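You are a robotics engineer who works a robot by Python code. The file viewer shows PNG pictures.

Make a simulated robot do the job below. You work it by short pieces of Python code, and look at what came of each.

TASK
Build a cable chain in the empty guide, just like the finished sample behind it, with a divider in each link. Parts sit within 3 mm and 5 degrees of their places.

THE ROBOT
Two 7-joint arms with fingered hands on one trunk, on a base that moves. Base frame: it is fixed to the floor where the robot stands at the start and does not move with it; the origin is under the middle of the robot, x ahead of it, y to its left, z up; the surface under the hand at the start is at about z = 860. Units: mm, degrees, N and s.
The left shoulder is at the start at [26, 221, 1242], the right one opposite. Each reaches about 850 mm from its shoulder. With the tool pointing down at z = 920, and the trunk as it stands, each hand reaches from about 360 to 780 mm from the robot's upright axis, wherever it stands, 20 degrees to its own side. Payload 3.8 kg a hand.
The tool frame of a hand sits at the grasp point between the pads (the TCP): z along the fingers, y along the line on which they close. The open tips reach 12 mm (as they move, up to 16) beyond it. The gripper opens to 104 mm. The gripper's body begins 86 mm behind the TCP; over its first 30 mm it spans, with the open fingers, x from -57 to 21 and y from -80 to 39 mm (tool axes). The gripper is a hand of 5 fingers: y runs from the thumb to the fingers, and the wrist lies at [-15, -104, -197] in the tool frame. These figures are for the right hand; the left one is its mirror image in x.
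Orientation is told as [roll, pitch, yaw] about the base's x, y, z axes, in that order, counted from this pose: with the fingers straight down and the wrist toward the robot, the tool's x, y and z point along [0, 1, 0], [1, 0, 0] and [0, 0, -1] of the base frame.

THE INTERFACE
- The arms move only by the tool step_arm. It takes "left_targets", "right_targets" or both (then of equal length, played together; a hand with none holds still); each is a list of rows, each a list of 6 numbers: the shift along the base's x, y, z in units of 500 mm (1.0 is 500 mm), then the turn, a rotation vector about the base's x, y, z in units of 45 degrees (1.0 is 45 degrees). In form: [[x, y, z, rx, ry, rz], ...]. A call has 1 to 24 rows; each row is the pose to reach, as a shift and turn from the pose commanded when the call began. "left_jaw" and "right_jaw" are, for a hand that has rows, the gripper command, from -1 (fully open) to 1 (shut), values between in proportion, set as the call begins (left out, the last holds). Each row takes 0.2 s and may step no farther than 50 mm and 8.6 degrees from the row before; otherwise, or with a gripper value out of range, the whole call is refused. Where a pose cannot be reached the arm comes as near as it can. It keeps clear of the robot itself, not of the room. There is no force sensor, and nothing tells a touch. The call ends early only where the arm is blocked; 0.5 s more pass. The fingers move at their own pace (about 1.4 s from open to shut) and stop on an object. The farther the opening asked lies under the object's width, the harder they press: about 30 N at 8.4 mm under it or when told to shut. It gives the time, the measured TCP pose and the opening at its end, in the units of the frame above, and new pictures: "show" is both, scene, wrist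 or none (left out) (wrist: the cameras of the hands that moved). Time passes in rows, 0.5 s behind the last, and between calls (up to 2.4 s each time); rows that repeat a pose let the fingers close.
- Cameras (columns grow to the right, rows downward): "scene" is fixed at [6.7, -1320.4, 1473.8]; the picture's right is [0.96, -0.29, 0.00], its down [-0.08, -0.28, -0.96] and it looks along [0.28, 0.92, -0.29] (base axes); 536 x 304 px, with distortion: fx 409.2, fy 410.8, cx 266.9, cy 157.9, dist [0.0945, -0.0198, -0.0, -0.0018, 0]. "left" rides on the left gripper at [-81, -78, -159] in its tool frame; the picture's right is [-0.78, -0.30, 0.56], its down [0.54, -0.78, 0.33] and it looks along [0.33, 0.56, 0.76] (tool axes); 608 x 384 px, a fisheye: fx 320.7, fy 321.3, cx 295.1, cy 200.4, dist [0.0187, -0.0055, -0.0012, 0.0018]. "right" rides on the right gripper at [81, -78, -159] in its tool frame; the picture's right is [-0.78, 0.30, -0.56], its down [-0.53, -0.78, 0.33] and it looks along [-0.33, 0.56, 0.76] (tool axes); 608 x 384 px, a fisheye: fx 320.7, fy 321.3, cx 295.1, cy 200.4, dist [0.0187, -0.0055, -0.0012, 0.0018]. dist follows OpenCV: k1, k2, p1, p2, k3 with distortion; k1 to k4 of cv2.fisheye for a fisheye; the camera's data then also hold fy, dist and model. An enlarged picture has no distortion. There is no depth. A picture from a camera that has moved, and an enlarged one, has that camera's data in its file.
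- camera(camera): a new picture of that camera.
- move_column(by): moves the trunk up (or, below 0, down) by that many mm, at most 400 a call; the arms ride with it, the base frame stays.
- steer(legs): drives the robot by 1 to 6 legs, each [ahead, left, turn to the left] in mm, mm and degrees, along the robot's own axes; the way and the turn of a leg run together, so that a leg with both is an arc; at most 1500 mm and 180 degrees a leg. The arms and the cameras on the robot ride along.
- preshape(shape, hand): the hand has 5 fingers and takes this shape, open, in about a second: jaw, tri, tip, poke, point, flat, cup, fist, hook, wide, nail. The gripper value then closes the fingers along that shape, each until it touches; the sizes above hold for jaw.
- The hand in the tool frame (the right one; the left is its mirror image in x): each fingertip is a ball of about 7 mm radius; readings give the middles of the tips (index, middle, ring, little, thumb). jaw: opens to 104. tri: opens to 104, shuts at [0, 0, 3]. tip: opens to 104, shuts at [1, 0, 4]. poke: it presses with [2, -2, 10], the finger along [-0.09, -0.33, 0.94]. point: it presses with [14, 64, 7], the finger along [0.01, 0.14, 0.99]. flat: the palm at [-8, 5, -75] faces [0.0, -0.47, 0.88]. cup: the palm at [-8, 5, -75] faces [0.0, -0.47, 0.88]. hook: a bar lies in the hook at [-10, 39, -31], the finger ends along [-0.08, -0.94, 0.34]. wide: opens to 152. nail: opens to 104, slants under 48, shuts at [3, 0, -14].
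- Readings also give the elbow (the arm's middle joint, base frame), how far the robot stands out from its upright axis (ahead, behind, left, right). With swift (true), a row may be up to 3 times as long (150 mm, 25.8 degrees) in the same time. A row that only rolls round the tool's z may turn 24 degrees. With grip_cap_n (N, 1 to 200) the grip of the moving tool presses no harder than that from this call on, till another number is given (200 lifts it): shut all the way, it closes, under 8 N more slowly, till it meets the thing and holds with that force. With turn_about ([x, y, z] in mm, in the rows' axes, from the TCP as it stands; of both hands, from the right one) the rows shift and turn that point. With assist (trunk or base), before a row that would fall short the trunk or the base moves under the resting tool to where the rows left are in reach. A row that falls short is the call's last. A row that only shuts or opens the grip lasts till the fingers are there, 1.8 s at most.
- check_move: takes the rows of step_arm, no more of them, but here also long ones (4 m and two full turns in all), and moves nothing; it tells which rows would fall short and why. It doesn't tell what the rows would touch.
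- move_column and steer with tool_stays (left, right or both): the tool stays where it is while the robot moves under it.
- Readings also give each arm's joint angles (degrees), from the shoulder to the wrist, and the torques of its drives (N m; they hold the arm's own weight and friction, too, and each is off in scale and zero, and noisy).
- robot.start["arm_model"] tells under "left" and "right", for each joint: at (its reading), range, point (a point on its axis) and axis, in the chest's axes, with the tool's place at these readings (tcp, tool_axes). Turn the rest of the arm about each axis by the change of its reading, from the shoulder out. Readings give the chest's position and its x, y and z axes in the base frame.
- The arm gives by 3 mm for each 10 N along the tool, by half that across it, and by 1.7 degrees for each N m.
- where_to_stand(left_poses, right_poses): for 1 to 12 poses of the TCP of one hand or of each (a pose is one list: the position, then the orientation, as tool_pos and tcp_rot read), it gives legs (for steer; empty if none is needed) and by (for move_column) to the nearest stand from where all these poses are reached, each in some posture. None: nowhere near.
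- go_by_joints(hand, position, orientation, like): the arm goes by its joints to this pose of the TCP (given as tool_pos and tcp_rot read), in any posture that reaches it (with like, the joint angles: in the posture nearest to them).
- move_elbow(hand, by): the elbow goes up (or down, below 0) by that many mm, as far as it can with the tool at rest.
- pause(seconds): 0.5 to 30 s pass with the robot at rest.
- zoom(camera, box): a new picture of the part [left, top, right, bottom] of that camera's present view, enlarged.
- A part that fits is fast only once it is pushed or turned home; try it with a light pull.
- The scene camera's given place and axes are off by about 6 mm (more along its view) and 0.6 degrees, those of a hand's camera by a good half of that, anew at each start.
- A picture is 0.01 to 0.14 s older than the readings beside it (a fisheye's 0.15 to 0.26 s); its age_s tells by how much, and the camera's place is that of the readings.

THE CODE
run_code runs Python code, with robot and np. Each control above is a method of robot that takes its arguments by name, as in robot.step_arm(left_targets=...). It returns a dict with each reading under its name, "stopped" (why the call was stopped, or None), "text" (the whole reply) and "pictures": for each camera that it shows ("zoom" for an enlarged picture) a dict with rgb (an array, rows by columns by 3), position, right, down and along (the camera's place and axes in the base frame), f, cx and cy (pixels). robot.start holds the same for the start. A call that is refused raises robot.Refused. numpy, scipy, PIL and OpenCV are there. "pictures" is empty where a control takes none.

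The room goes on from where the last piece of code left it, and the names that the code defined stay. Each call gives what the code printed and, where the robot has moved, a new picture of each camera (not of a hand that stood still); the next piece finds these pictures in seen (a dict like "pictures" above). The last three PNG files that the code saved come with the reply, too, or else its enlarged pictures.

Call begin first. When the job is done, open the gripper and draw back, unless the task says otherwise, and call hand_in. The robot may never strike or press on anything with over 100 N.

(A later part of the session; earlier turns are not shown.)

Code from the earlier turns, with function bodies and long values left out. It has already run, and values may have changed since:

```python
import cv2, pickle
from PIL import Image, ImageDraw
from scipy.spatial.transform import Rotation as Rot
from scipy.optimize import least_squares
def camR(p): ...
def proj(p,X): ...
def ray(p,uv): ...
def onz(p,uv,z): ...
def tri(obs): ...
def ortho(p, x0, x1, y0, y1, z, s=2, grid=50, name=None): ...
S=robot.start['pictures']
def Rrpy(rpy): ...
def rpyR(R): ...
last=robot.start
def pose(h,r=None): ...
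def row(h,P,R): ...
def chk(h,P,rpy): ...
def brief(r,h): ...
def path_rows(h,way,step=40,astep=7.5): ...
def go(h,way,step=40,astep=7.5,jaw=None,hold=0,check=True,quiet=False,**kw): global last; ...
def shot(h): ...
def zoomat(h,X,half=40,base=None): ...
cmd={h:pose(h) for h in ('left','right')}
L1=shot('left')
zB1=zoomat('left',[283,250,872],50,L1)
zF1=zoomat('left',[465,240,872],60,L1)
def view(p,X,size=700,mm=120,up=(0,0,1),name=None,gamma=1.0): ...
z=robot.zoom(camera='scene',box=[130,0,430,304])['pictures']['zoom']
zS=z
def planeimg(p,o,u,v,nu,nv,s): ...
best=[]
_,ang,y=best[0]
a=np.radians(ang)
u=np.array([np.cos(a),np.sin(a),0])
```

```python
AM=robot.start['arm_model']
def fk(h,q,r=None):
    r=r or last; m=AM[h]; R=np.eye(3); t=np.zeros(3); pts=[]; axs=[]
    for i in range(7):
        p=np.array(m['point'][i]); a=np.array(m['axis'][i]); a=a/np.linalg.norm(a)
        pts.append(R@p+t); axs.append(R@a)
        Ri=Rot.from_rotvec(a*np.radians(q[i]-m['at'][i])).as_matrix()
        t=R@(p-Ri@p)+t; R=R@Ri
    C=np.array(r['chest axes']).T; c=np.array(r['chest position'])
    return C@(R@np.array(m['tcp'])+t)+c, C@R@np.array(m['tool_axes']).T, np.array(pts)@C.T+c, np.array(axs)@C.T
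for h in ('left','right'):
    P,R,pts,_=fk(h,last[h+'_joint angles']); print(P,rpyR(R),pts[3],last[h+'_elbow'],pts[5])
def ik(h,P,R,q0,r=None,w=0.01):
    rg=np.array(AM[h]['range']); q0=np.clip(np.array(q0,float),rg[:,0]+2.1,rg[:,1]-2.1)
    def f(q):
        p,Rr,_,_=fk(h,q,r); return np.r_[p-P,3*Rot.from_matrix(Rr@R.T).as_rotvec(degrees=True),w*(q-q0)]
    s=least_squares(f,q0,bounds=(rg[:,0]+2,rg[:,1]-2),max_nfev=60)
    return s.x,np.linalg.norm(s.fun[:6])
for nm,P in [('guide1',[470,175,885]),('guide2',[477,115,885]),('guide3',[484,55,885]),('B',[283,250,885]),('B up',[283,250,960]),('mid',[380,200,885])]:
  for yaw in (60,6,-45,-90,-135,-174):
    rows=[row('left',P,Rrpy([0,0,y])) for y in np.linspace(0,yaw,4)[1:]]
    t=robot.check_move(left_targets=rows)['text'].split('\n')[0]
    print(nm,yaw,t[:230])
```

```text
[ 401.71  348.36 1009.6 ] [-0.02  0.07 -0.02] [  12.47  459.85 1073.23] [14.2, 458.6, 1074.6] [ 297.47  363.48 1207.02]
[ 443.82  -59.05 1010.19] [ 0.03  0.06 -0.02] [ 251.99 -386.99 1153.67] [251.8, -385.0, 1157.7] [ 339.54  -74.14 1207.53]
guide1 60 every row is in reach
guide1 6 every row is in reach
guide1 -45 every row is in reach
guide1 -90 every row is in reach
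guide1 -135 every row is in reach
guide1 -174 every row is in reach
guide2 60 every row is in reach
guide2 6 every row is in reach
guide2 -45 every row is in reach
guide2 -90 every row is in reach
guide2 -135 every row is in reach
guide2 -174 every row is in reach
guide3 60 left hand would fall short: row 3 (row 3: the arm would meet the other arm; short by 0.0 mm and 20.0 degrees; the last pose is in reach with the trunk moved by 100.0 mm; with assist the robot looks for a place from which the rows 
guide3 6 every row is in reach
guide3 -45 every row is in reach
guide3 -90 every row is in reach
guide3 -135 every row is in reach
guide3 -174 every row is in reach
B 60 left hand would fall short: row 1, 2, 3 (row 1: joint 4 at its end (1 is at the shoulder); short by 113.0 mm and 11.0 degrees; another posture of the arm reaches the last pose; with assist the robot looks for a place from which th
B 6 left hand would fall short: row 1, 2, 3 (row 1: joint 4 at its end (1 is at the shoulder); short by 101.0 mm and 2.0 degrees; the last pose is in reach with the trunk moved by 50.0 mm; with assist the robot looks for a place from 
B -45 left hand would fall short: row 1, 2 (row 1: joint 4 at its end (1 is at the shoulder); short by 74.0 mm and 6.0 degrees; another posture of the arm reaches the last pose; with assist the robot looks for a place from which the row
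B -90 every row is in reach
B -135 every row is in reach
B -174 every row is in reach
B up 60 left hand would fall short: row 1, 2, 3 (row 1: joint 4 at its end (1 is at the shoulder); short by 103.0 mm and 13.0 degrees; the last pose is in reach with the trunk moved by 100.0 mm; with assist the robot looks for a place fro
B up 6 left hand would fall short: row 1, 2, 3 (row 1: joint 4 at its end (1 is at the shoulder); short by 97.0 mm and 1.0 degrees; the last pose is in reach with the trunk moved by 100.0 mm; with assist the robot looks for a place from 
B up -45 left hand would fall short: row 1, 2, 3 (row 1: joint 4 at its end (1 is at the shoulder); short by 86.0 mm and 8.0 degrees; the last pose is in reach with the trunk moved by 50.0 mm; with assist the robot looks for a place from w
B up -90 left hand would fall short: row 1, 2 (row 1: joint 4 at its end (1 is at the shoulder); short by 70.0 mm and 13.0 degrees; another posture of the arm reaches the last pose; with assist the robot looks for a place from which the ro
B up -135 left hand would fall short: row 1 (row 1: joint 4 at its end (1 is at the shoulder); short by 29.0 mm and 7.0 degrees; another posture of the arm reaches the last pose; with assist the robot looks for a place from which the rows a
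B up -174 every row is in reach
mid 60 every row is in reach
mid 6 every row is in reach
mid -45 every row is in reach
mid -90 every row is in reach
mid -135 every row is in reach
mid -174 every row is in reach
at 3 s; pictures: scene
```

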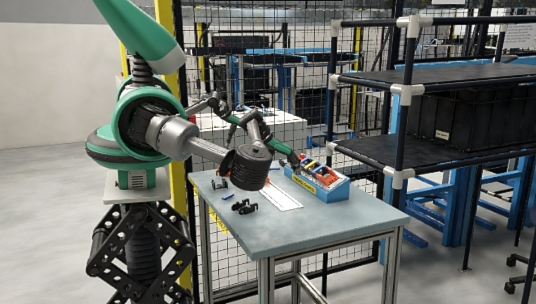

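```python
def fenceclear(p):
    d1=(595+0.114*(p[0]-500)-p[1])*0.9936 if p[0]>=175 else np.hypot(175-p[0],max(0,558-p[1]))
    dx=max(115-p[0],0,p[0]-175); dy=max(520-p[1],0)
    return min(d1,np.hypot(dx,dy))
def sim(h,way,every=3):
    q=np.array(last[h+'_joint angles'],float); pts=path_rows(h,way)
    for i,(P,R) in enumerate(pts):
        q,e=ik(h,P,R,q); _,_,J,_=fk(h,q)
        if i%every==0 or i==len(pts)-1:
            print(P.round(),rpyR(R).round(),'e%.1f'%e,'q',q.round(),'elb',J[3].round(),'clr %.0f'%fenceclear(J[3]),'wr',J[5].round(),'clr %.0f'%fenceclear(J[5]))
sim('left',[([450,250,1000],[0,0,0]),([450,200,1000],[0,0,-90]),([400,250,1000],[0,0,-175]),([283,250,885],[0,0,-180])])
```

```text
[ 418.  317. 1007.] [ 0. -0.  0.] e0.0 q [ -2.  54.  11. 131.  46. -83.  27.] elb [  39.  460. 1073.] clr 97 wr [ 313.  332. 1204.] clr 233
[ 450.  246. 1000.] [ 0.  0. -7.] e0.0 q [ 16.  48.  -9. 127.  41. -86.  26.] elb [  98.  433. 1053.] clr 89 wr [ 348.  274. 1197.] clr 301
[ 450.  233. 1000.] [  0.   0. -30.] e0.0 q [ 17.  49.  -8. 122.  57. -80.   2.] elb [ 102.  438. 1061.] clr 83 wr [ 367.  299. 1197.] clr 279
[ 450.  221. 1000.] [  0.   0. -52.] e0.0 q [ 23.  48. -11. 114.  71. -83. -22.] elb [ 122.  432. 1064.] clr 88 wr [ 398.  313. 1197.] clr 269
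[ 450.  208. 1000.] [  0.   0. -75.] e0.0 q [ 32.  44. -16. 105.  81. -91. -44.] elb [ 154.  417. 1066.] clr 103 wr [ 437.  313. 1197.] clr 273
[ 446.  204. 1000.] [  0.   0. -97.] e0.0 q [  39.   40.  -21.   96.   87. -101.  -63.] elb [ 184.  401. 1074.] clr 119 wr [ 474.  306. 1197.] clr 284
[ 433.  217. 1000.] [   0.    0. -118.] e0.0 q [  45.   39.  -25.   90.   91. -113.  -80.] elb [ 201.  394. 1084.] clr 129 wr [ 496.  301. 1197.] clr 291
[ 421.  229. 1000.] [   0.    0. -140.] e0.0 q [  58.   47.  -47.   87.  103. -113.  -99.] elb [ 215.  417. 1134.] clr 111 wr [ 510.  285. 1197.] clr 309
[ 408.  242. 1000.] [   0.    0. -161.] e0.0 q [  75.   50.  -73.   87.  111. -113. -118.] elb [ 227.  426. 1187.] clr 107 wr [ 512.  262. 1197.] clr 332
[377. 250. 977.] [   0.    0. -176.] e0.0 q [  84.   54.  -89.   95.  111. -110. -131.] elb [ 220.  438. 1210.] clr 93 wr [ 482.  242. 1174.] clr 348
[306. 250. 908.] [   0.    0. -179.] e0.0 q [  76.   61.  -93.  109.  105. -100. -130.] elb [ 186.  461. 1192.] clr 60 wr [ 411.  237. 1105.] clr 346
[283. 250. 885.] [   0.    0. -180.] e0.0 q [  74.   63.  -95.  112.  102.  -97. -130.] elb [ 176.  465. 1186.] clr 55 wr [ 387.  235. 1082.] clr 345
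at 3 s; pictures: none, as the robot has not moved
```

```python
def travel(h,way,n=5,minclr=82,**kw):
    pts=path_rows(h,way,kw.pop('step',40),kw.pop('astep',7.5))
    # check whole way first, as far as one call allows
    for i in range(0,len(pts),n):
        ch=pts[i:i+n]
        if h=='left':
            q=np.array(last[h+'_joint angles'],float)
            for P,R in ch:
                q,e=ik(h,P,R,q); J=fk(h,q)[2]
                if fenceclear(J[3])<minclr: 
                    print('predicted elbow',J[3],fenceclear(J[3])); brief(last,h); raise RuntimeError('elbow near fence')
        r=go(h,ch,step=50,astep=8.5,quiet=True,**kw)
    brief(r,h); p,R=pose(h)
    print('   err',p-cmd[h][0],Rot.from_matrix(R@cmd[h][1].T).as_rotvec(degrees=True),'elbow',r[h+'_elbow'],'clr %.0f'%fenceclear(r['left_elbow']))
    return r
travel('right',[([450,-300,1080],[0,0,0])])
travel('left',[([470,270,980],[0,0,0])])
robot.pause(seconds=0.5)
V={}
def views(tag,h,targets):
    b=shot(h); V[tag]={'full':b}
    for k,(X,half) in targets.items(): V[tag][k]=zoomat(h,X,half,b)
    return V[tag]
def quad(ps,name,cols=2):
    ims=[p['rgb'] if isinstance(p,dict) else np.array(p) for p in ps]
    while len(ims)%cols: ims.append(np.zeros_like(ims[0]))
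    Image.fromarray(np.vstack([np.hstack(ims[i:i+cols]) for i in range(0,len(ims),cols)])).save(name)
T={'F':([462,245,872],80),'Y':([368,200,868],50),'E':([495,-40,862],60)}
views('l0','left',T)
```

```text
right t=5.1 pos [447.0, -303.1, 1081.0] rot [0.1, 0.0, 0.2] w 103.5 q [69.1, 85.0, -58.4, 126.6, -112.0, 69.7, -135.8] stopped None
   err [-3.  -3.1  1. ] [0.1 0.  0.2] elbow [77.2, -510.8, 1235.8] clr 121
left t=6.1 pos [469.5, 271.8, 981.1] rot [0.2, 0.2, -0.1] w 103.5 q [17.1, 50.7, -12.6, 122.3, 38.0, -82.1, 32.3] stopped None
   err [-0.5  1.8  1.1] [ 0.2  0.2 -0.1] elbow [100.3, 445.0, 1064.8] clr 76
at 7 s; pictures: scene, right, left, 078_zoom.png, 079_zoom.png, 080_zoom.png
```

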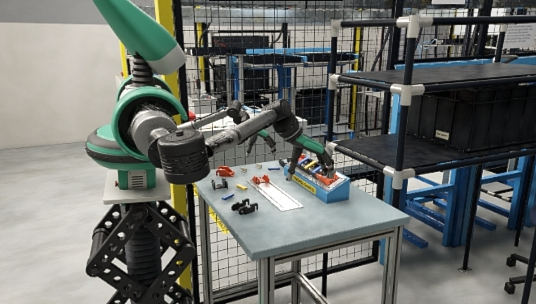

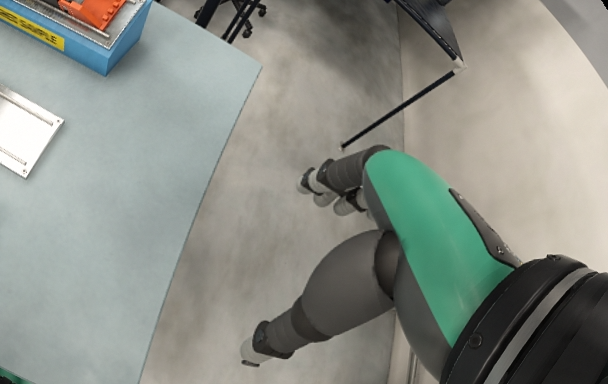

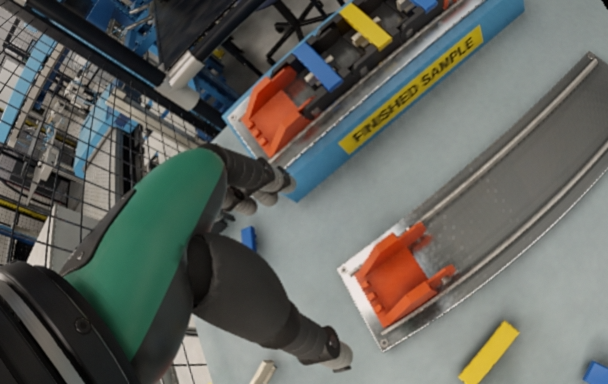

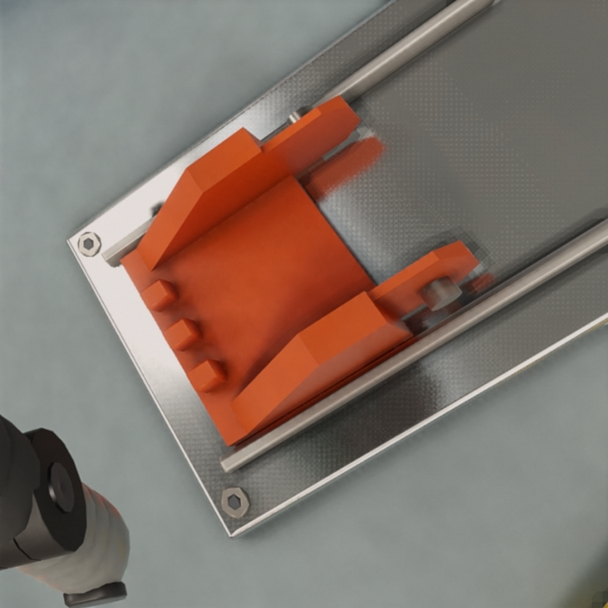

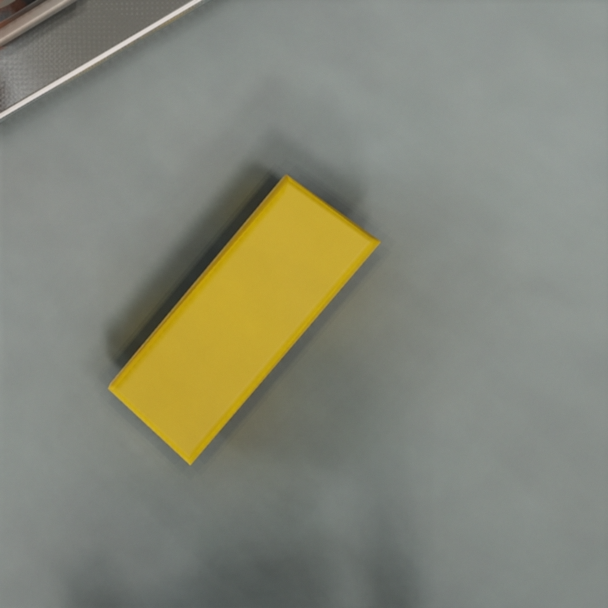

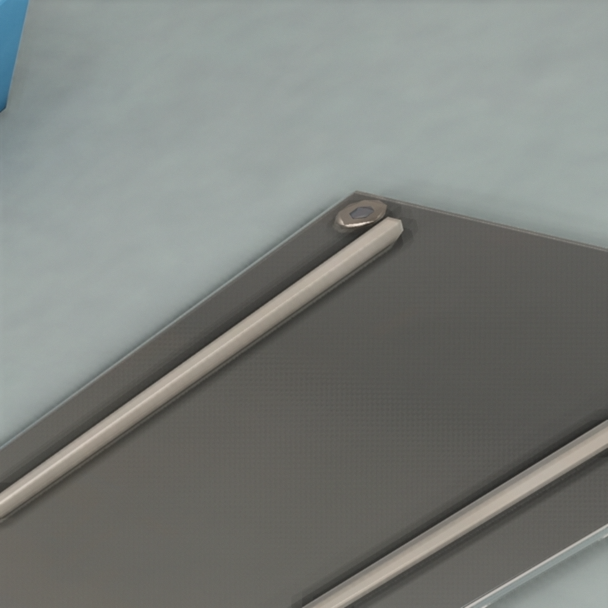

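```python
r=robot.move_elbow(hand='left',by=-30); last=r; brief(r,'left'); print(r['left_elbow'],r['stands out'],fenceclear(r['left_elbow']))
z=robot.zoom(camera='scene',box=[140,150,260,304])['pictures']['zoom']; zP=z
z=robot.zoom(camera='scene',box=[130,10,250,130])['pictures']['zoom']; zP2=z
```

```text
left t=7.6 pos [469.4, 271.5, 981.0] rot [-0.2, 0.1, -0.1] w 103.5 q [14.8, 41.6, -6.7, 122.3, 33.3, -86.8, 25.5] stopped None
[99.3, 412.8, 1030.4] [546.0, 323.0, 490.0, 578.0] 108.343573874965
at 8 s; pictures: scene, 083_zoom.png, 084_zoom.png
```

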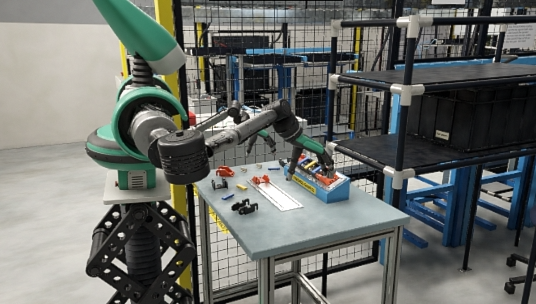

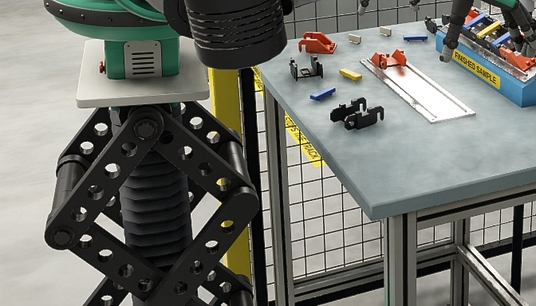

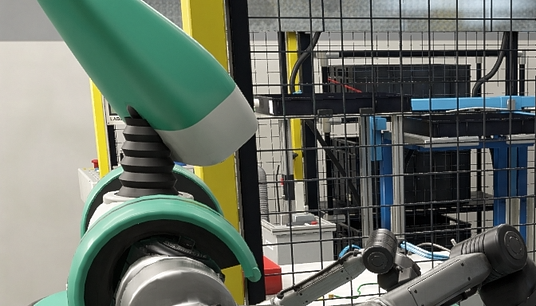

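```python
for uv in [(183,30),(224,30),(248,30),(272,100),(292,100)]:
    d=ray(zP2,uv)[0]; o=zP2['position']; t=(595+0.114*(o[0]-500)-o[1])/(d[1]-0.114*d[0]); print(uv,o+t*d)
def fenceclear(p):
    d1=(595+0.114*(p[0]-500)-p[1])*0.9936 if p[0]>=175 else np.hypot(175-p[0],max(0,558-p[1]))
    dx=max(95-p[0],0,p[0]-175); dy=max(520-p[1],0)
    return min(d1,np.hypot(dx,dy))
travel('left',[([450,230,975],[0,0,-65])])
robot.pause(seconds=0.5)
T={'F':([462,245,872],80),'Y':([368,200,868],50)}
v=views('l1','left',T)
```

```text
(183, 30) [  89.62  548.22 1516.09]
(224, 30) [ 155.57  555.73 1516.7 ]
(248, 30) [ 195.07  560.24 1517.07]
(272, 100) [ 229.24  564.13 1403.85]
(292, 100) [ 263.8   568.07 1403.33]
left t=10.4 pos [449.3, 229.1, 975.7] rot [-0.2, 0.1, -65.3] w 103.5 q [23.8, 45.6, -11.2, 107.6, 76.9, -85.6, -38.8] stopped None
   err [-0.7 -0.9  0.7] [ 0.01  0.22 -0.3 ] elbow [123.7, 426.5, 1056.2] clr 94
at 11 s; pictures: scene, left, 092_zoom.png, 093_zoom.png
```

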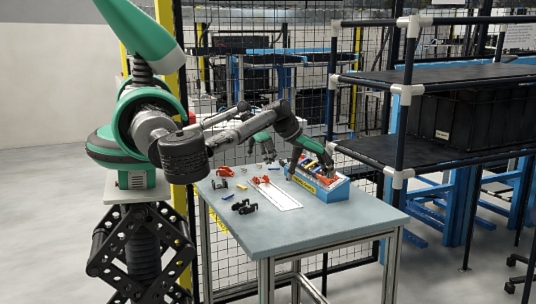

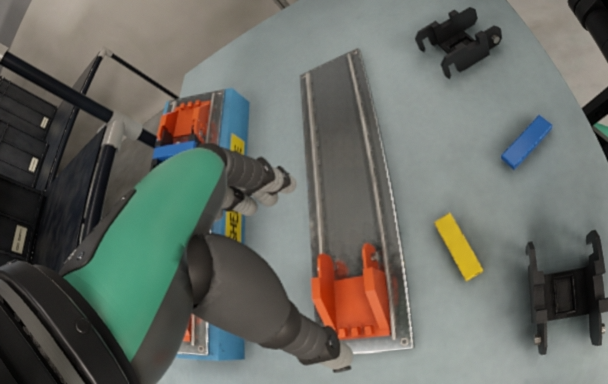

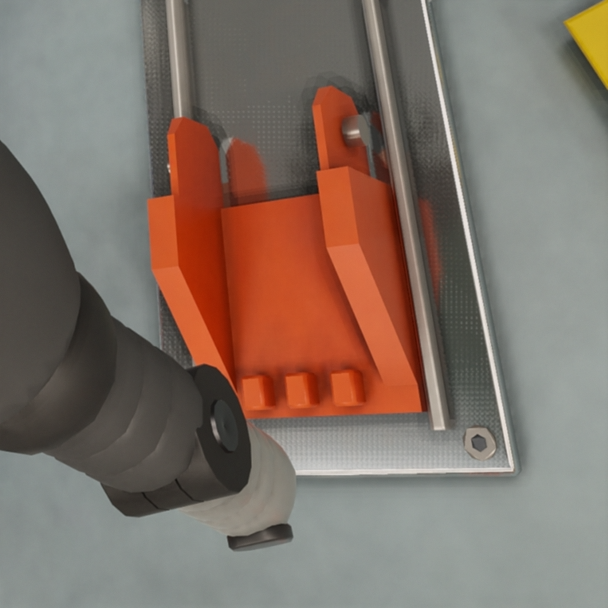

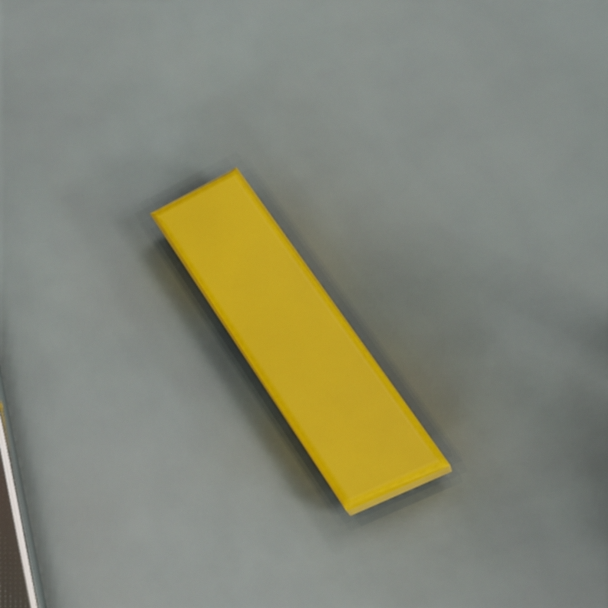

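```python
v=V['l1']; b=v['full']
v['E']=zoomat('left',[495,-40,862],45,b); v['C']=zoomat('left',[325,10,872],50,b); v['B']=zoomat('left',[283,250,875],68,b)
```

```text
at 11 s; pictures: 095_zoom.png, 096_zoom.png, 097_zoom.png
```

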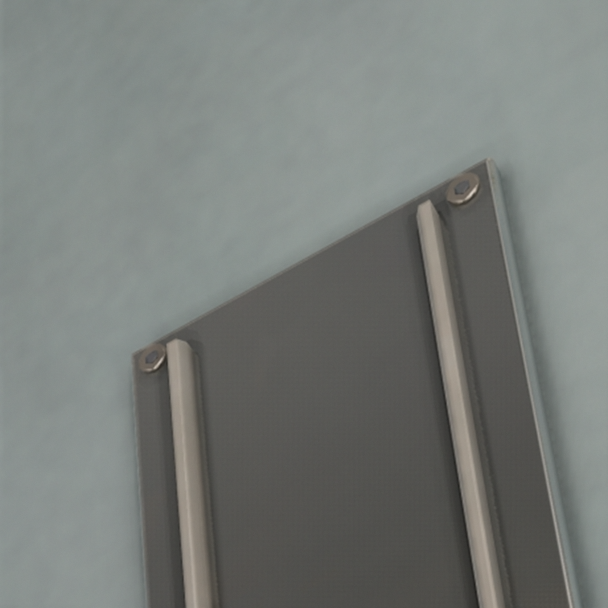

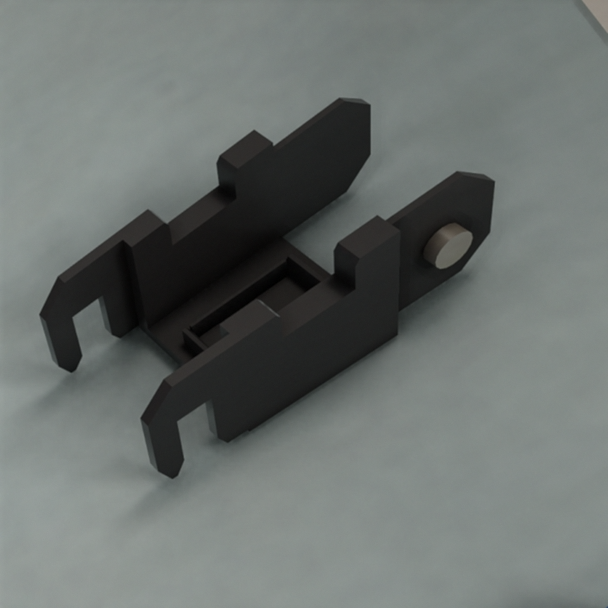

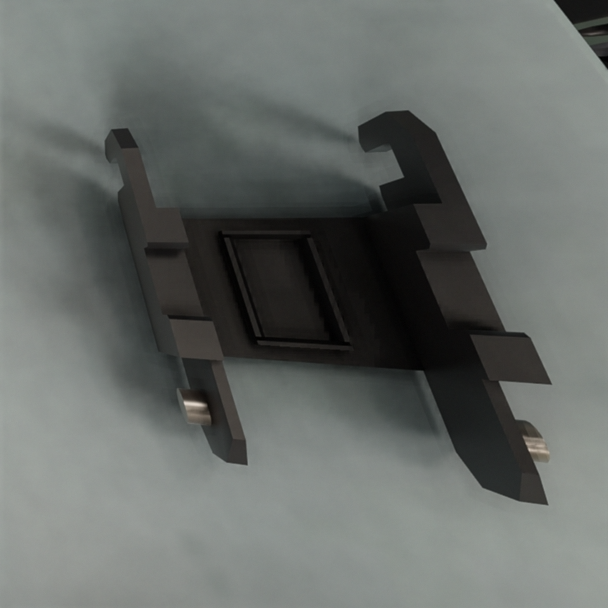

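```python
travel('left',[([450,170,975],[0,0,-125])])
robot.pause(seconds=0.5)
T={'F':([462,245,872],90),'E':([495,-40,862],55),'B':([283,250,875],60)}
v=views('l2','left',T)
```

```text
left t=13.4 pos [449.5, 170.4, 975.1] rot [-0.3, 0.1, -125.1] w 103.5 q [53.1, 36.2, -40.8, 83.6, 93.3, -106.7, -85.4] stopped None
   err [-0.5  0.4  0.1] [ 0.25  0.19 -0.1 ] elbow [226.6, 378.7, 1099.7] clr 150
at 14 s; pictures: scene, left, 104_zoom.png, 105_zoom.png, 106_zoom.png
```

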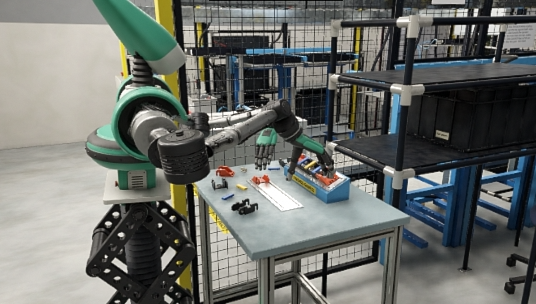

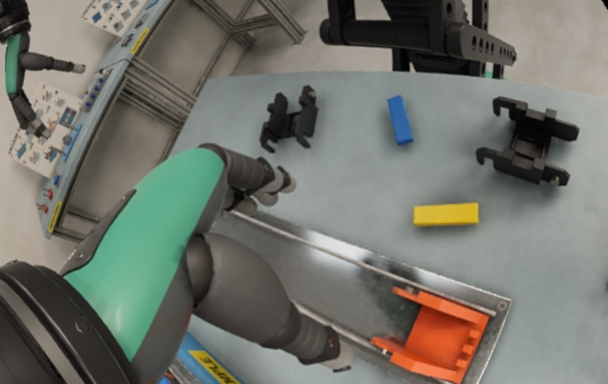

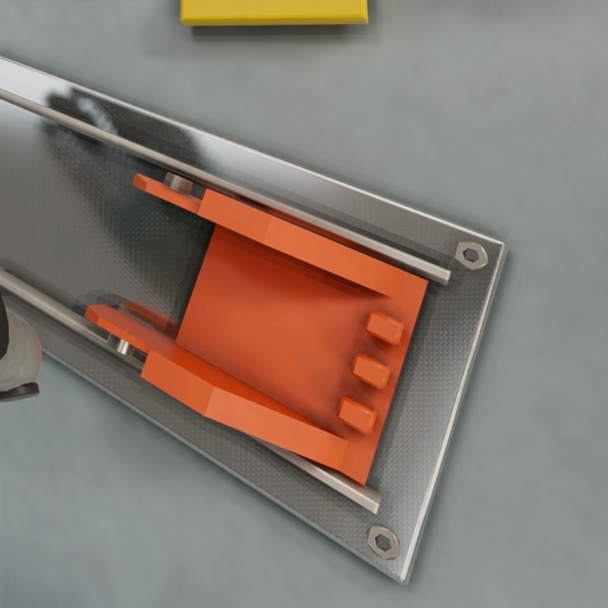

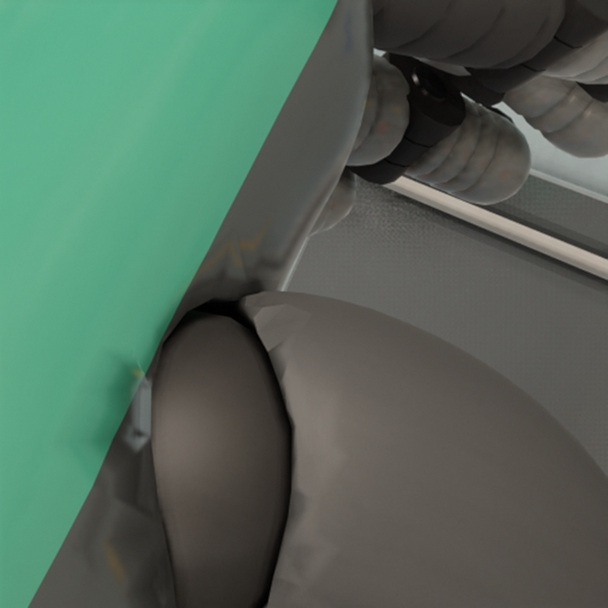

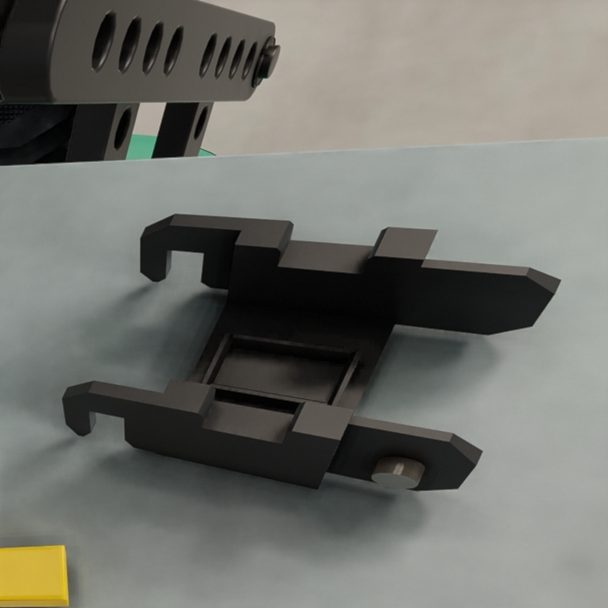

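```python
V['l2']['C']=zoomat('left',[325,10,872],45,V['l2']['full'])
V['l2']['Y']=zoomat('left',[368,200,868],45,V['l2']['full'])
travel('left',[([460,200,975],[0,0,-173.5])])
robot.pause(seconds=0.5)
T={'F':([462,245,872],90),'B':([283,250,875],55),'Y':([368,200,868],45)}
v=views('l3','left',T)
```

```text
left t=16.1 pos [458.1, 201.5, 975.7] rot [-0.1, 0.1, -173.6] w 103.5 q [79.7, 34.1, -80.1, 69.7, 104.7, -115.4, -133.2] stopped None
   err [-1.9  1.5  0.7] [ 0.11 -0.09 -0.1 ] elbow [278.0, 364.9, 1187.7] clr 186
at 17 s; pictures: scene, left, 116_zoom.png, 117_zoom.png, 118_zoom.png
```

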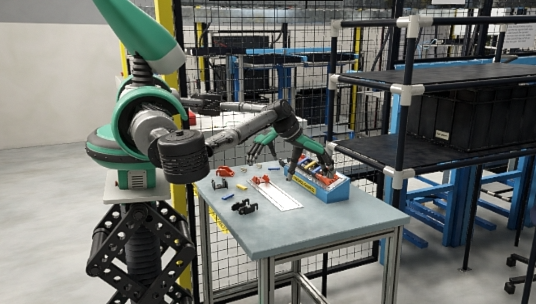

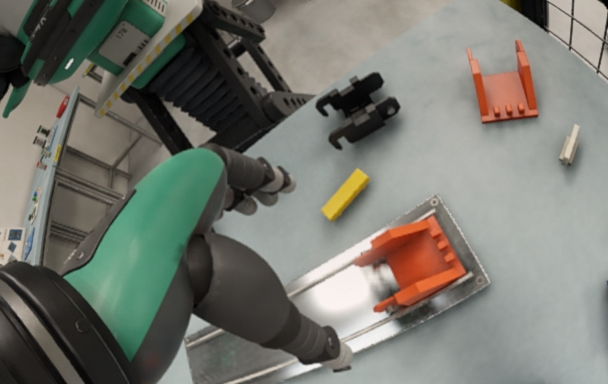

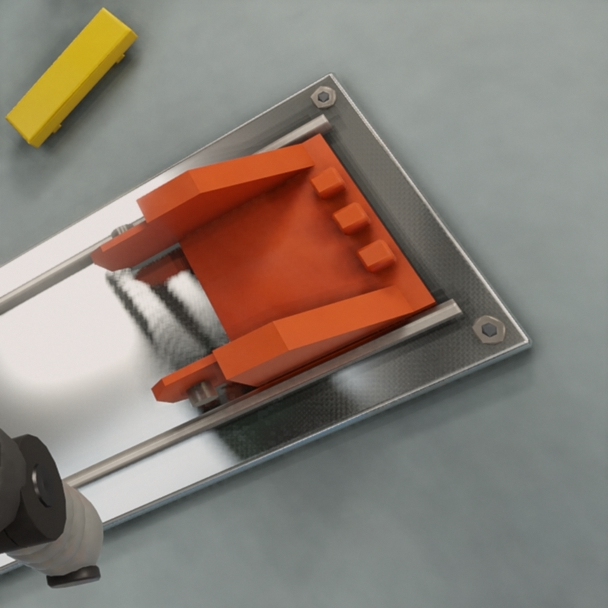

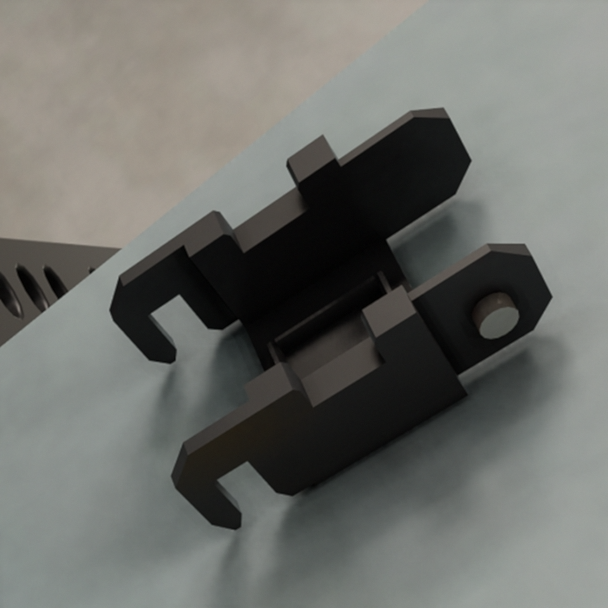

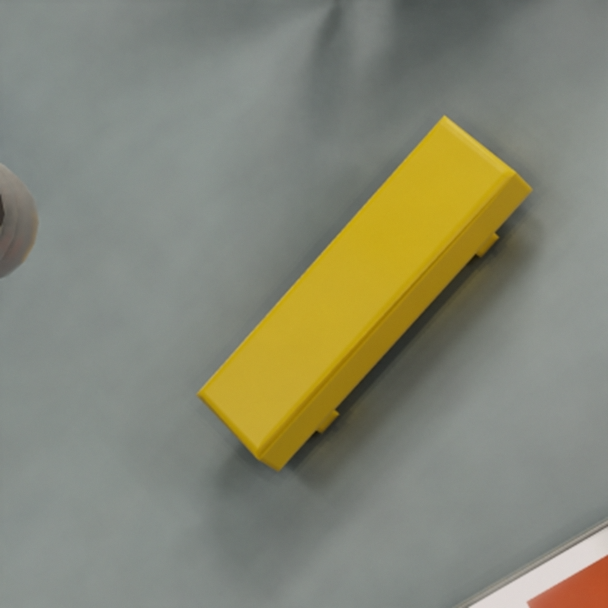

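```python
zF1['h']='left'; zB1['h']='left'
OBS=[
(zF1,0,dict(s1=(40,358),s2=(234,590),a1=(245,170),a2=(268,191),a3=(177,222),a4=(198,243),b2=(401,308),b1=(430,334),b4=(323,362),b3=(349,389),c1=(82,363),c2=(228,530))),
(V['l0']['F'],1,dict(s1=(89,243),s2=(234,502),a1=(244,127),a2=(262,151),a3=(187,167),a4=(203,192),b2=(366,292),b1=(387,323),b4=(299,334),b3=(317,366),c1=(120,261),c2=(229,446))),
(V['l0']['E'],1,dict(s3=(360,213))),
(V['l1']['F'],2,dict(s2=(479,443),a1=(147,199),a2=(174,196),a3=(151,268),a4=(178,266),b2=(317,171),b1=(349,167),b4=(327,249),b3=(359,244),c2=(422,412))),
(V['l1']['E'],2,dict(s3=(151,358),s4=(462,188))),
(V['l2']['F'],3,dict(s2=(471,255),s1=(383,542),b1=(207,188),b2=(198,214),b3=(271,214),b4=(263,241),a2=(150,349),a1=(140,377),a4=(215,386),a3=(206,416),c2=(428,281),c1=(365,486))),
(V['l3']['F'],4,dict(s2=(323,97),s1=(489,329),b1=(137,200),b2=(146,221),b3=(189,170),b4=(200,191),a2=(213,350),a1=(226,379),a4=(273,321),a3=(288,350),c2=(319,134),c1=(436,303))),
# link B: pin-side posts, p=far wall(+x), q=near wall; 1 outer end corner, 2 inner end corner
(zB1,0,dict(p1=(80,203),p2=(102,240),q1=(270,478),q2=(238,432))),
(V['l1']['B'],2,dict(p1=(179,356),p2=(223,360),q2=(490,379),q1=(552,384))),
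(V['l2']['B'],3,dict(q1=(438,230),q2=(424,261),p2=(352,409),p1=(340,440))),
(V['l3']['B'],4,dict(q1=(323,135),q2=(336,157),p2=(402,285),p1=(416,310))),
]
CAL={'left':np.zeros(6),'right':np.zeros(6)}
def corr(p,c=None,e=None):
    if p.get('cal') and c is None: return p
    if c is None: c=CAL.get(p.get('h'),np.zeros(6))
    R=camR(p); q=dict(p)
    Rn=Rot.from_rotvec(c[3:],degrees=True).as_matrix()@R; pos=p['position']+c[:3]@R
    if e is not None:
        pos=pos+e[:3]; Rn=Rn@Rot.from_rotvec(e[3:],degrees=True).as_matrix().T
    q['position']=pos; q['right'],q['down'],q['along']=Rn; q['cal']=True
    return q
def calib(OBS,verbose=True):
    cnt={}
    for p,i,d in OBS:
        for k,uv in d.items(): cnt.setdefault(k,[]).append((p,uv))
    names=[k for k in cnt if len(cnt[k])>1]; nv=max(i for _,i,_ in OBS)+1
    X0=np.array([tri(cnt[k])[0] for k in names])
    def f(x,detail=False):
        c={'left':x[:6],'right':x[6:12]}; E=x[12:12+6*nv].reshape(nv,6); X=dict(zip(names,x[12+6*nv:].reshape(-1,3))); out=[]
        for p,i,d in OBS:
            q=corr(p,c[p['h']],E[i]); ks=[k for k in d if k in X]
            if not ks: continue
            e=proj(q,[X[k] for k in ks])-np.array([d[k] for k in ks]); out+=list(e.ravel()/1.0)
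            if detail: print(i,{k:tuple(a.round(1).tolist()) for k,a in zip(ks,e) if np.abs(a).max()>1.5},'rms %.2f'%np.sqrt((e**2).mean()))
        return np.r_[out,x[:12]/np.tile([4,4,4,.4,.4,.4],2),(E/[.25,.25,.25,.06,.06,.06]).ravel()]
    s=least_squares(f,np.r_[np.zeros(12+6*nv),X0.ravel()],loss='soft_l1',f_scale=2)
    x=s.x; cov=np.linalg.inv(s.jac.T@s.jac); sd=np.sqrt(np.diag(cov))
    if verbose:
        f(x,True); print('left',x[:6],sd[:6]); print('right',x[6:12],sd[6:12]); print(x[12:12+6*nv].reshape(nv,6))
    CAL['left']=x[:6]; CAL['right']=x[6:12]
    X=dict(zip(names,x[12+6*nv:].reshape(-1,3)))
    if verbose:
        for k,s_ in zip(names,sd[12+6*nv:].reshape(-1,3)): print(k,X[k],s_)
    return X,x[12:12+6*nv].reshape(nv,6)
XP,EV=calib(OBS)
```

```text
0 {'c2': (-1.5, 0.2)} rms 0.55
1 {'c1': (0.1, -1.6)} rms 0.58
1 {} rms 0.36
2 {'b4': (-0.0, -1.9)} rms 0.61
2 {} rms 0.45
3 {'b3': (1.9, 1.8), 'a3': (-1.8, -0.3)} rms 0.80
4 {} rms 0.47
0 {'p2': (1.0, -2.4)} rms 1.05
2 {} rms 0.64
3 {} rms 0.87
4 {} rms 0.53
left [-3.3  -1.15  2.82  0.21 -0.17  0.18] [2.49 1.56 3.35 0.15 0.13 0.17]
right [-0. -0.  0. -0. -0.  0.] [4.  4.  4.  0.4 0.4 0.4]
[[-0.   -0.01  0.08  0.01 -0.   -0.05]
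 [ 0.02 -0.    0.08 -0.   -0.01 -0.05]
 [ 0.03  0.02 -0.12  0.01 -0.01  0.01]
 [-0.07  0.04  0.17  0.01  0.05  0.05]
 [ 0.01 -0.06 -0.21 -0.02 -0.04  0.04]]
s1 [495.01 291.59 866.3 ] [0.4  0.39 4.53]
s2 [416.76 282.43 866.67] [0.28 0.28 4.52]
a1 [491.15 229.11 897.66] [0.35 0.31 4.49]
a2 [483.2  228.3  897.47] [0.33 0.29 4.49]
a3 [489.08 247.12 897.73] [0.34 0.31 4.49]
a4 [481.09 246.32 897.91] [0.32 0.29 4.49]
b2 [442.77 223.5  898.04] [0.25 0.23 4.49]
b1 [435.07 222.68 897.36] [0.24 0.23 4.49]
b4 [440.66 241.51 898.36] [0.24 0.22 4.49]
b3 [432.97 240.76 898.15] [0.24 0.22 4.49]
c1 [485.11 283.36 869.71] [0.37 0.35 4.53]
c2 [428.65 276.52 869.96] [0.27 0.27 4.52]
s3 [537.35 -48.98 862.74] [2.24 3.58 5.74]
p1 [312.82 273.66 893.17] [0.48 0.46 4.5 ]
p2 [304.57 273.51 892.34] [0.53 0.48 4.51]
q1 [255.77 272.93 891.84] [0.69 0.62 4.53]
q2 [263.99 273.11 892.07] [0.66 0.6  4.53]
at 17 s; pictures: none, as the robot has not moved
```

```python
CAMP={'left':np.array([-81,-78,-159.]),'right':np.array([81,-78,-159.])}
def camtool(h,p):
    P,R=p['tcp']; return (p['position']-P)@R, camR(p)@R
print(camtool('left',V['l3']['full']),camtool('left',V['l0']['full']))
def look(h,X,R,dist,uv):
    # TCP such that X lies at pixel uv at this distance
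    cp,cr=CT[h]; p={'position':np.zeros(3),'right':R@cr[0],'down':R@cr[1],'along':R@cr[2],'f':320.7,'fy':321.3,'cx':295.1,'cy':200.4,'dist':[0.0187,-0.0055,-0.0012,0.0018],'model':'fisheye'}
    return np.array(X)-ray(p,uv)[0]*dist-R@cp
CT={'left':camtool('left',V['l0']['full']),'right':camtool('right',shot('right'))}
travel('left',[([450,200,1000],[0,0,-90])])
for rpy in ([25,-20,-70],[-25,25,-70],[0,35,-60],[0,-35,-60],[-30,0,-60],[30,0,-60]):
    R=Rrpy(rpy); P=look('left',[462,245,872],R,290,(420,200))
    q,e=ik('left',P,R,last['left_joint angles']); J=fk('left',q)[2]
    print(rpy,P,'z-axis',R[:,2],'cam',P+R@CAMP['left'],e.round(1),J[3],fenceclear(J[3]),J[5])
```

```text
(array([ -81.28,  -79.3 , -161.62]), array([[-0.78, -0.3 ,  0.55],
       [ 0.53, -0.78,  0.33],
       [ 0.33,  0.55,  0.76]])) (array([ -81.18,  -76.92, -160.02]), array([[-0.78, -0.29,  0.56],
       [ 0.53, -0.78,  0.34],
       [ 0.33,  0.56,  0.76]]))
predicted elbow [ 201.46  453.23 1207.11] 71.81950414381055
left t=18.0 pos [453.6, 200.6, 985.7] rot [-0.4, 0.1, -138.9] w 103.5 q [82.5, 44.8, -83.4, 77.3, 118.3, -98.2, -104.8] stopped None
Traceback (most recent call last):
  File "code19", line 11, in <module>
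    travel('left',[([450,200,1000],[0,0,-90])])
    ~~~~~~^^^^^^^^^^^^^^^^^^^^^^^^^^^^^^^^^^^^^
  File "code12", line 13, in travel
    print('predicted elbow',J[3],fenceclear(J[3])); brief(last,h); raise RuntimeError('elbow near fence')
                                                                   ^^^^^^^^^^^^^^^^^^^^^^^^^^^^^^^^^^^^^^
RuntimeError: elbow near fence
at 18 s; pictures: scene, left
```

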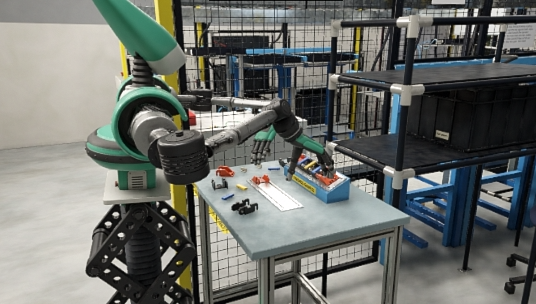

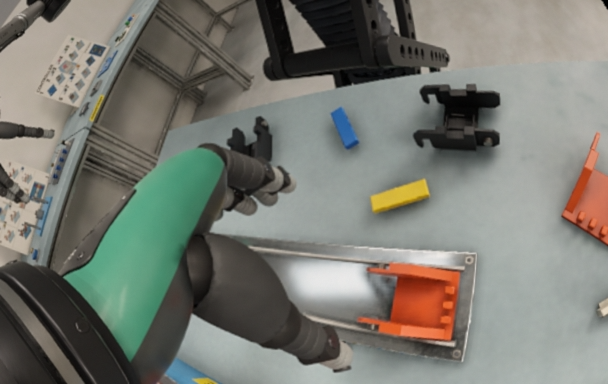

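```python
r=robot.camera(camera='left'); print(r.keys())
def settle(t=0.5):
    global last
    last=robot.pause(seconds=t); return last
def travel(h,way,n=4,minclr=95,**kw):
    global last
    pts=path_rows(h,way,kw.pop('step',40),kw.pop('astep',7.5))
    for i in range(0,len(pts),n):
        ch=pts[i:i+n]
        if h=='left':
            for k in range(4):
                q=np.array(last[h+'_joint angles'],float); c=1e9
                for P,R in ch:
                    q,e=ik(h,P,R,q); J=fk(h,q)[2]; c=min(c,fenceclear(J[3]))
                if c>=minclr: break
                if k==3: print('predicted elbow',J[3],c); brief(last,h); raise RuntimeError('elbow near fence')
                e0=last['left_elbow']; last=robot.move_elbow(hand='left',by=-35); print('  elbow lowered',e0,last['left_elbow'])
        r=go(h,ch,step=50,astep=8.5,quiet=True,**kw)
    r=settle()
    brief(r,h); p,R=pose(h)
    print('   err',p-cmd[h][0],Rot.from_matrix(R@cmd[h][1].T).as_rotvec(degrees=True),'elbow',r[h+'_elbow'],'clr %.0f'%fenceclear(r['left_elbow']))
    return r
travel('left',[([450,200,1000],[0,0,-70])])
CT={'left':camtool('left',shot('left')),'right':camtool('right',shot('right'))}; print(CT)
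for rpy in ([25,-20,-70],[-25,25,-70],[0,35,-60],[0,-35,-60],[-30,0,-60],[30,0,-60]):
    R=Rrpy(rpy); P=look('left',[462,245,872],R,290,(420,200))
    q,e=ik('left',P,R,last['left_joint angles']); J=fk('left',q)[2]
    print(rpy,P,'z-axis',R[:,2],'cam',P+R@CAMP['left'],e.round(1),J[3],fenceclear(J[3]),J[5])
```

```text
dict_keys(['stopped', 'text', 'taken', 'pictures'])
  elbow lowered [250.2, 404.0, 1200.5] [253.0, 402.9, 1173.5]
  elbow lowered [253.0, 402.9, 1173.5] [246.7, 391.1, 1142.1]
  elbow lowered [206.6, 429.7, 1146.7] [210.7, 413.9, 1118.7]
  elbow lowered [210.7, 413.9, 1118.7] [205.7, 390.0, 1085.5]
  elbow lowered [167.6, 425.1, 1081.7] [170.2, 387.8, 1050.4]
left t=26.5 pos [448.8, 200.3, 1000.6] rot [-0.3, 0.4, -70.2] w 103.5 q [28.6, 37.1, -10.4, 107.9, 72.9, -95.1, -38.9] stopped None
   err [-1.2  0.3  0.6] [ 0.27  0.42 -0.2 ] elbow [154.3, 394.0, 1040.9] clr 126
{'left': (array([ -81.54,  -80.13, -159.12]), array([[-0.78, -0.3 ,  0.56],
       [ 0.53, -0.78,  0.33],
       [ 0.33,  0.56,  0.76]])), 'right': (array([  82.34,  -79.06, -159.4 ]), array([[-0.78,  0.3 , -0.56],
       [-0.53, -0.78,  0.33],
       [-0.34,  0.55,  0.76]]))}
[25, -20, -70] [458.89 328.06 980.34] z-axis [ 0.5  -0.15 -0.85] cam [ 288.85  384.16 1056.91] 0.0 [ 49.98 365.22 987.62] 161.1959043337426 [ 338.11  455.97 1118.63]
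[-25, 25, -70] [567.75 290.98 945.13] z-axis [-0.53  0.22 -0.82] cam [ 563.51  284.46 1139.72] 13.6 [ 311.05  277.45 1199.48] 278.0958744178181 [ 630.62  341.09 1152.14]
[0, 35, -60] [544.3  257.57 980.23] z-axis [-0.29  0.5  -0.82] cam [ 487.81  193.42 1155.22] 0.0 [ 266.54  330.26 1113.93] 210.6694700174799 [ 571.11  241.2  1201.78]
[0, -35, -60] [483.49 362.9  937.46] z-axis [ 0.29 -0.5  -0.82] cam [ 335.8   456.71 1022.97] 0.0 [ 112.01  380.3  1011.07] 139.7042522159731 [ 397.15  542.54 1039.17]
[-30, 0, -60] [547.44 337.38 925.03] z-axis [-0.43 -0.25 -0.87] cam [ 516.53  409.61 1103.23] 12.2 [ 284.58  341.59 1172.82] 209.37419041419216 [ 574.46  477.32 1095.55]
[30, 0, -60] [ 455.62  284.37 1002.6 ] z-axis [ 0.43  0.25 -0.87] cam [ 287.02  277.1  1099.79] 0.0 [  53.82  406.93 1016.81] 120.33127684801211 [ 329.23  332.03 1180.99]
at 27 s; pictures: scene, left
```

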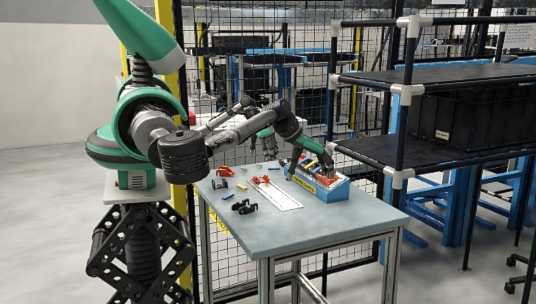

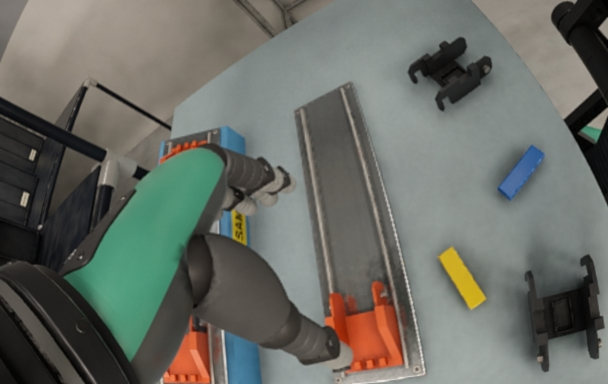

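```python
np.set_printoptions(precision=3)
for i in range(3):
    settle(1.0); p=shot('left'); print(last['left_tool_pos'],last['left_tcp_rot'],p['position'],p['along'],camtool('left',p)[0], last['chest position'])
print(camtool('left',dict(S['left'],tcp=pose('left',robot.start))))
print(camtool('left',L1))
print(camtool('right',dict(S['right'],tcp=pose('right',robot.start))))
np.set_printoptions(precision=2)
```

```text
[448.9, 200.2, 1000.6] [-0.3, 0.4, -70.3] [ 346.2  247.3 1160.7] [ 0.497 -0.408 -0.766] [ -81.646  -80.079 -159.12 ] [-13.4, -0.3, 1243.8]
[448.9, 200.2, 1000.6] [-0.3, 0.4, -70.3] [ 346.2  247.3 1160.7] [ 0.497 -0.408 -0.766] [ -81.646  -80.079 -159.12 ] [-13.4, -0.3, 1243.8]
[448.9, 200.2, 1000.6] [-0.3, 0.4, -70.3] [ 346.2  247.3 1160.7] [ 0.497 -0.408 -0.766] [ -81.646  -80.079 -159.12 ] [-13.4, -0.3, 1243.8]
(array([ -79.419,  -76.519, -161.273]), array([[-0.778, -0.298,  0.554],
       [ 0.534, -0.778,  0.331],
       [ 0.332,  0.553,  0.764]]))
(array([ -80.82 ,  -77.02 , -160.376]), array([[-0.777, -0.297,  0.555],
       [ 0.534, -0.778,  0.331],
       [ 0.334,  0.554,  0.763]]))
(array([  82.235,  -77.357, -158.8  ]), array([[-0.776,  0.296, -0.556],
       [-0.534, -0.778,  0.331],
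       [-0.335,  0.554,  0.762]]))
at 30 s; pictures: scene
```

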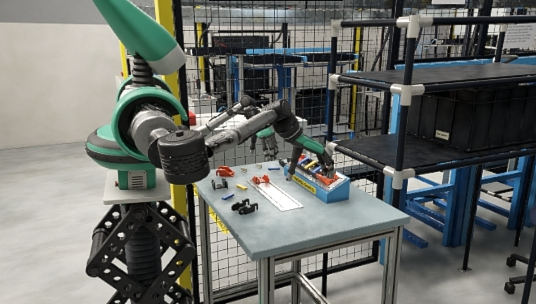

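```python
MS={'left':[],'right':[]}
Mx=np.diag([-1.,1,1])
def addsample(h,p):
    s=camtool(h,p)
    if not any(np.allclose(s[0],t[0],atol=0.3) for t in MS[h][-1:]): MS[h].append(s)
def mount(h):
    # mirror the other hand's samples in as well
    o='right' if h=='left' else 'left'
    ps=[s[0] for s in MS[h]]+[Mx@s[0] for s in MS[o]]
    Rs=[s[1] for s in MS[h]]+[np.diag([-1.,1,1])@s[1]@Mx for s in MS[o]]
    U,_,Vt=np.linalg.svd(np.mean(Rs,0))
    return np.clip(np.mean(ps,0),CAMP[h]-.5,CAMP[h]+.5),U@Vt
for h in ('left','right'): addsample(h,dict(S[h],tcp=pose(h,robot.start)))
addsample('left',L1)
def tcpof(p):
    cp,cr=mount(p['h']); R=camR(p).T@cr; U,_,Vt=np.linalg.svd(R); R=U@Vt
    return p['position']-R@cp,R
def shot(h):
    r=robot.camera(camera=h); p=r['pictures'][h]; p['h']=h
    if h!='scene': p['tcp']=pose(h); addsample(h,p)
    return p
def est(h,show=True):
    P,R=tcpof(shot(h))
    if show: print('  est',h,P,rpyR(R),' est-cmd',P-cmd[h][0],Rot.from_matrix(R@cmd[h][1].T).as_rotvec(degrees=True))
    return P,R
est('left'); est('right')
for tag,rpy in (('l4',[0,35,-60]),):
    R=Rrpy(rpy); P=look('left',[462,245,872],R,310,(420,200))
    travel('left',[(P,R)]); est('left')
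    v=views(tag,'left',{'F':([462,245,872],75)})
for tag,rpy in (('l5',[25,-20,-70]),):
    R=Rrpy(rpy); P=look('left',[462,245,872],R,290,(420,200))
    travel('left',[([480,290,1010],[10,0,-65]),(P,R)]); est('left')
    v=views(tag,'left',{'F':([462,245,872],80),'E':([495,-40,862],45)})
```

```text
est left [ 447.74  201.71 1000.51] [ -0.29   0.21 -70.29]  est-cmd [-2.26  1.71  0.51] [ 0.09  0.35 -0.28]
  est right [ 445.35 -301.83 1080.41] [-0.08 -0.    0.06]  est-cmd [-4.65 -1.83  0.41] [-0.08 -0.    0.06]
left t=32.2 pos [544.1, 254.5, 999.5] rot [-0.2, 35.2, -60.1] w 103.5 q [63.0, 26.2, -37.8, 68.4, 49.9, -108.8, -37.8] stopped None
   err [-1.89  0.41 -0.36] [0.09 0.24 0.02] elbow [270.2, 334.4, 1124.6] clr 209
  est left [ 544.43  255.59 1000.98] [ -0.27  35.22 -60.28]  est-cmd [-1.57  1.49  1.12] [ 0.08  0.3  -0.12]
  elbow lowered [157.1, 422.0, 1077.3] [172.5, 378.6, 1043.5]
left t=36.7 pos [457.6, 329.4, 980.9] rot [24.9, -19.6, -70.0] w 103.5 q [3.7, 25.2, 27.2, 109.1, 77.9, -84.5, -79.1] stopped None
   err [-1.29  1.34  0.56] [ 0.34  0.23 -0.03] elbow [53.6, 357.3, 986.5] clr 168
  est left [458.21 328.92 981.13] [ 24.83 -19.59 -70.13]  est-cmd [-0.69  0.86  0.79] [ 0.33  0.29 -0.19]
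at 37 s; pictures: scene, left, 156_zoom.png, 167_zoom.png, 168_zoom.png
```

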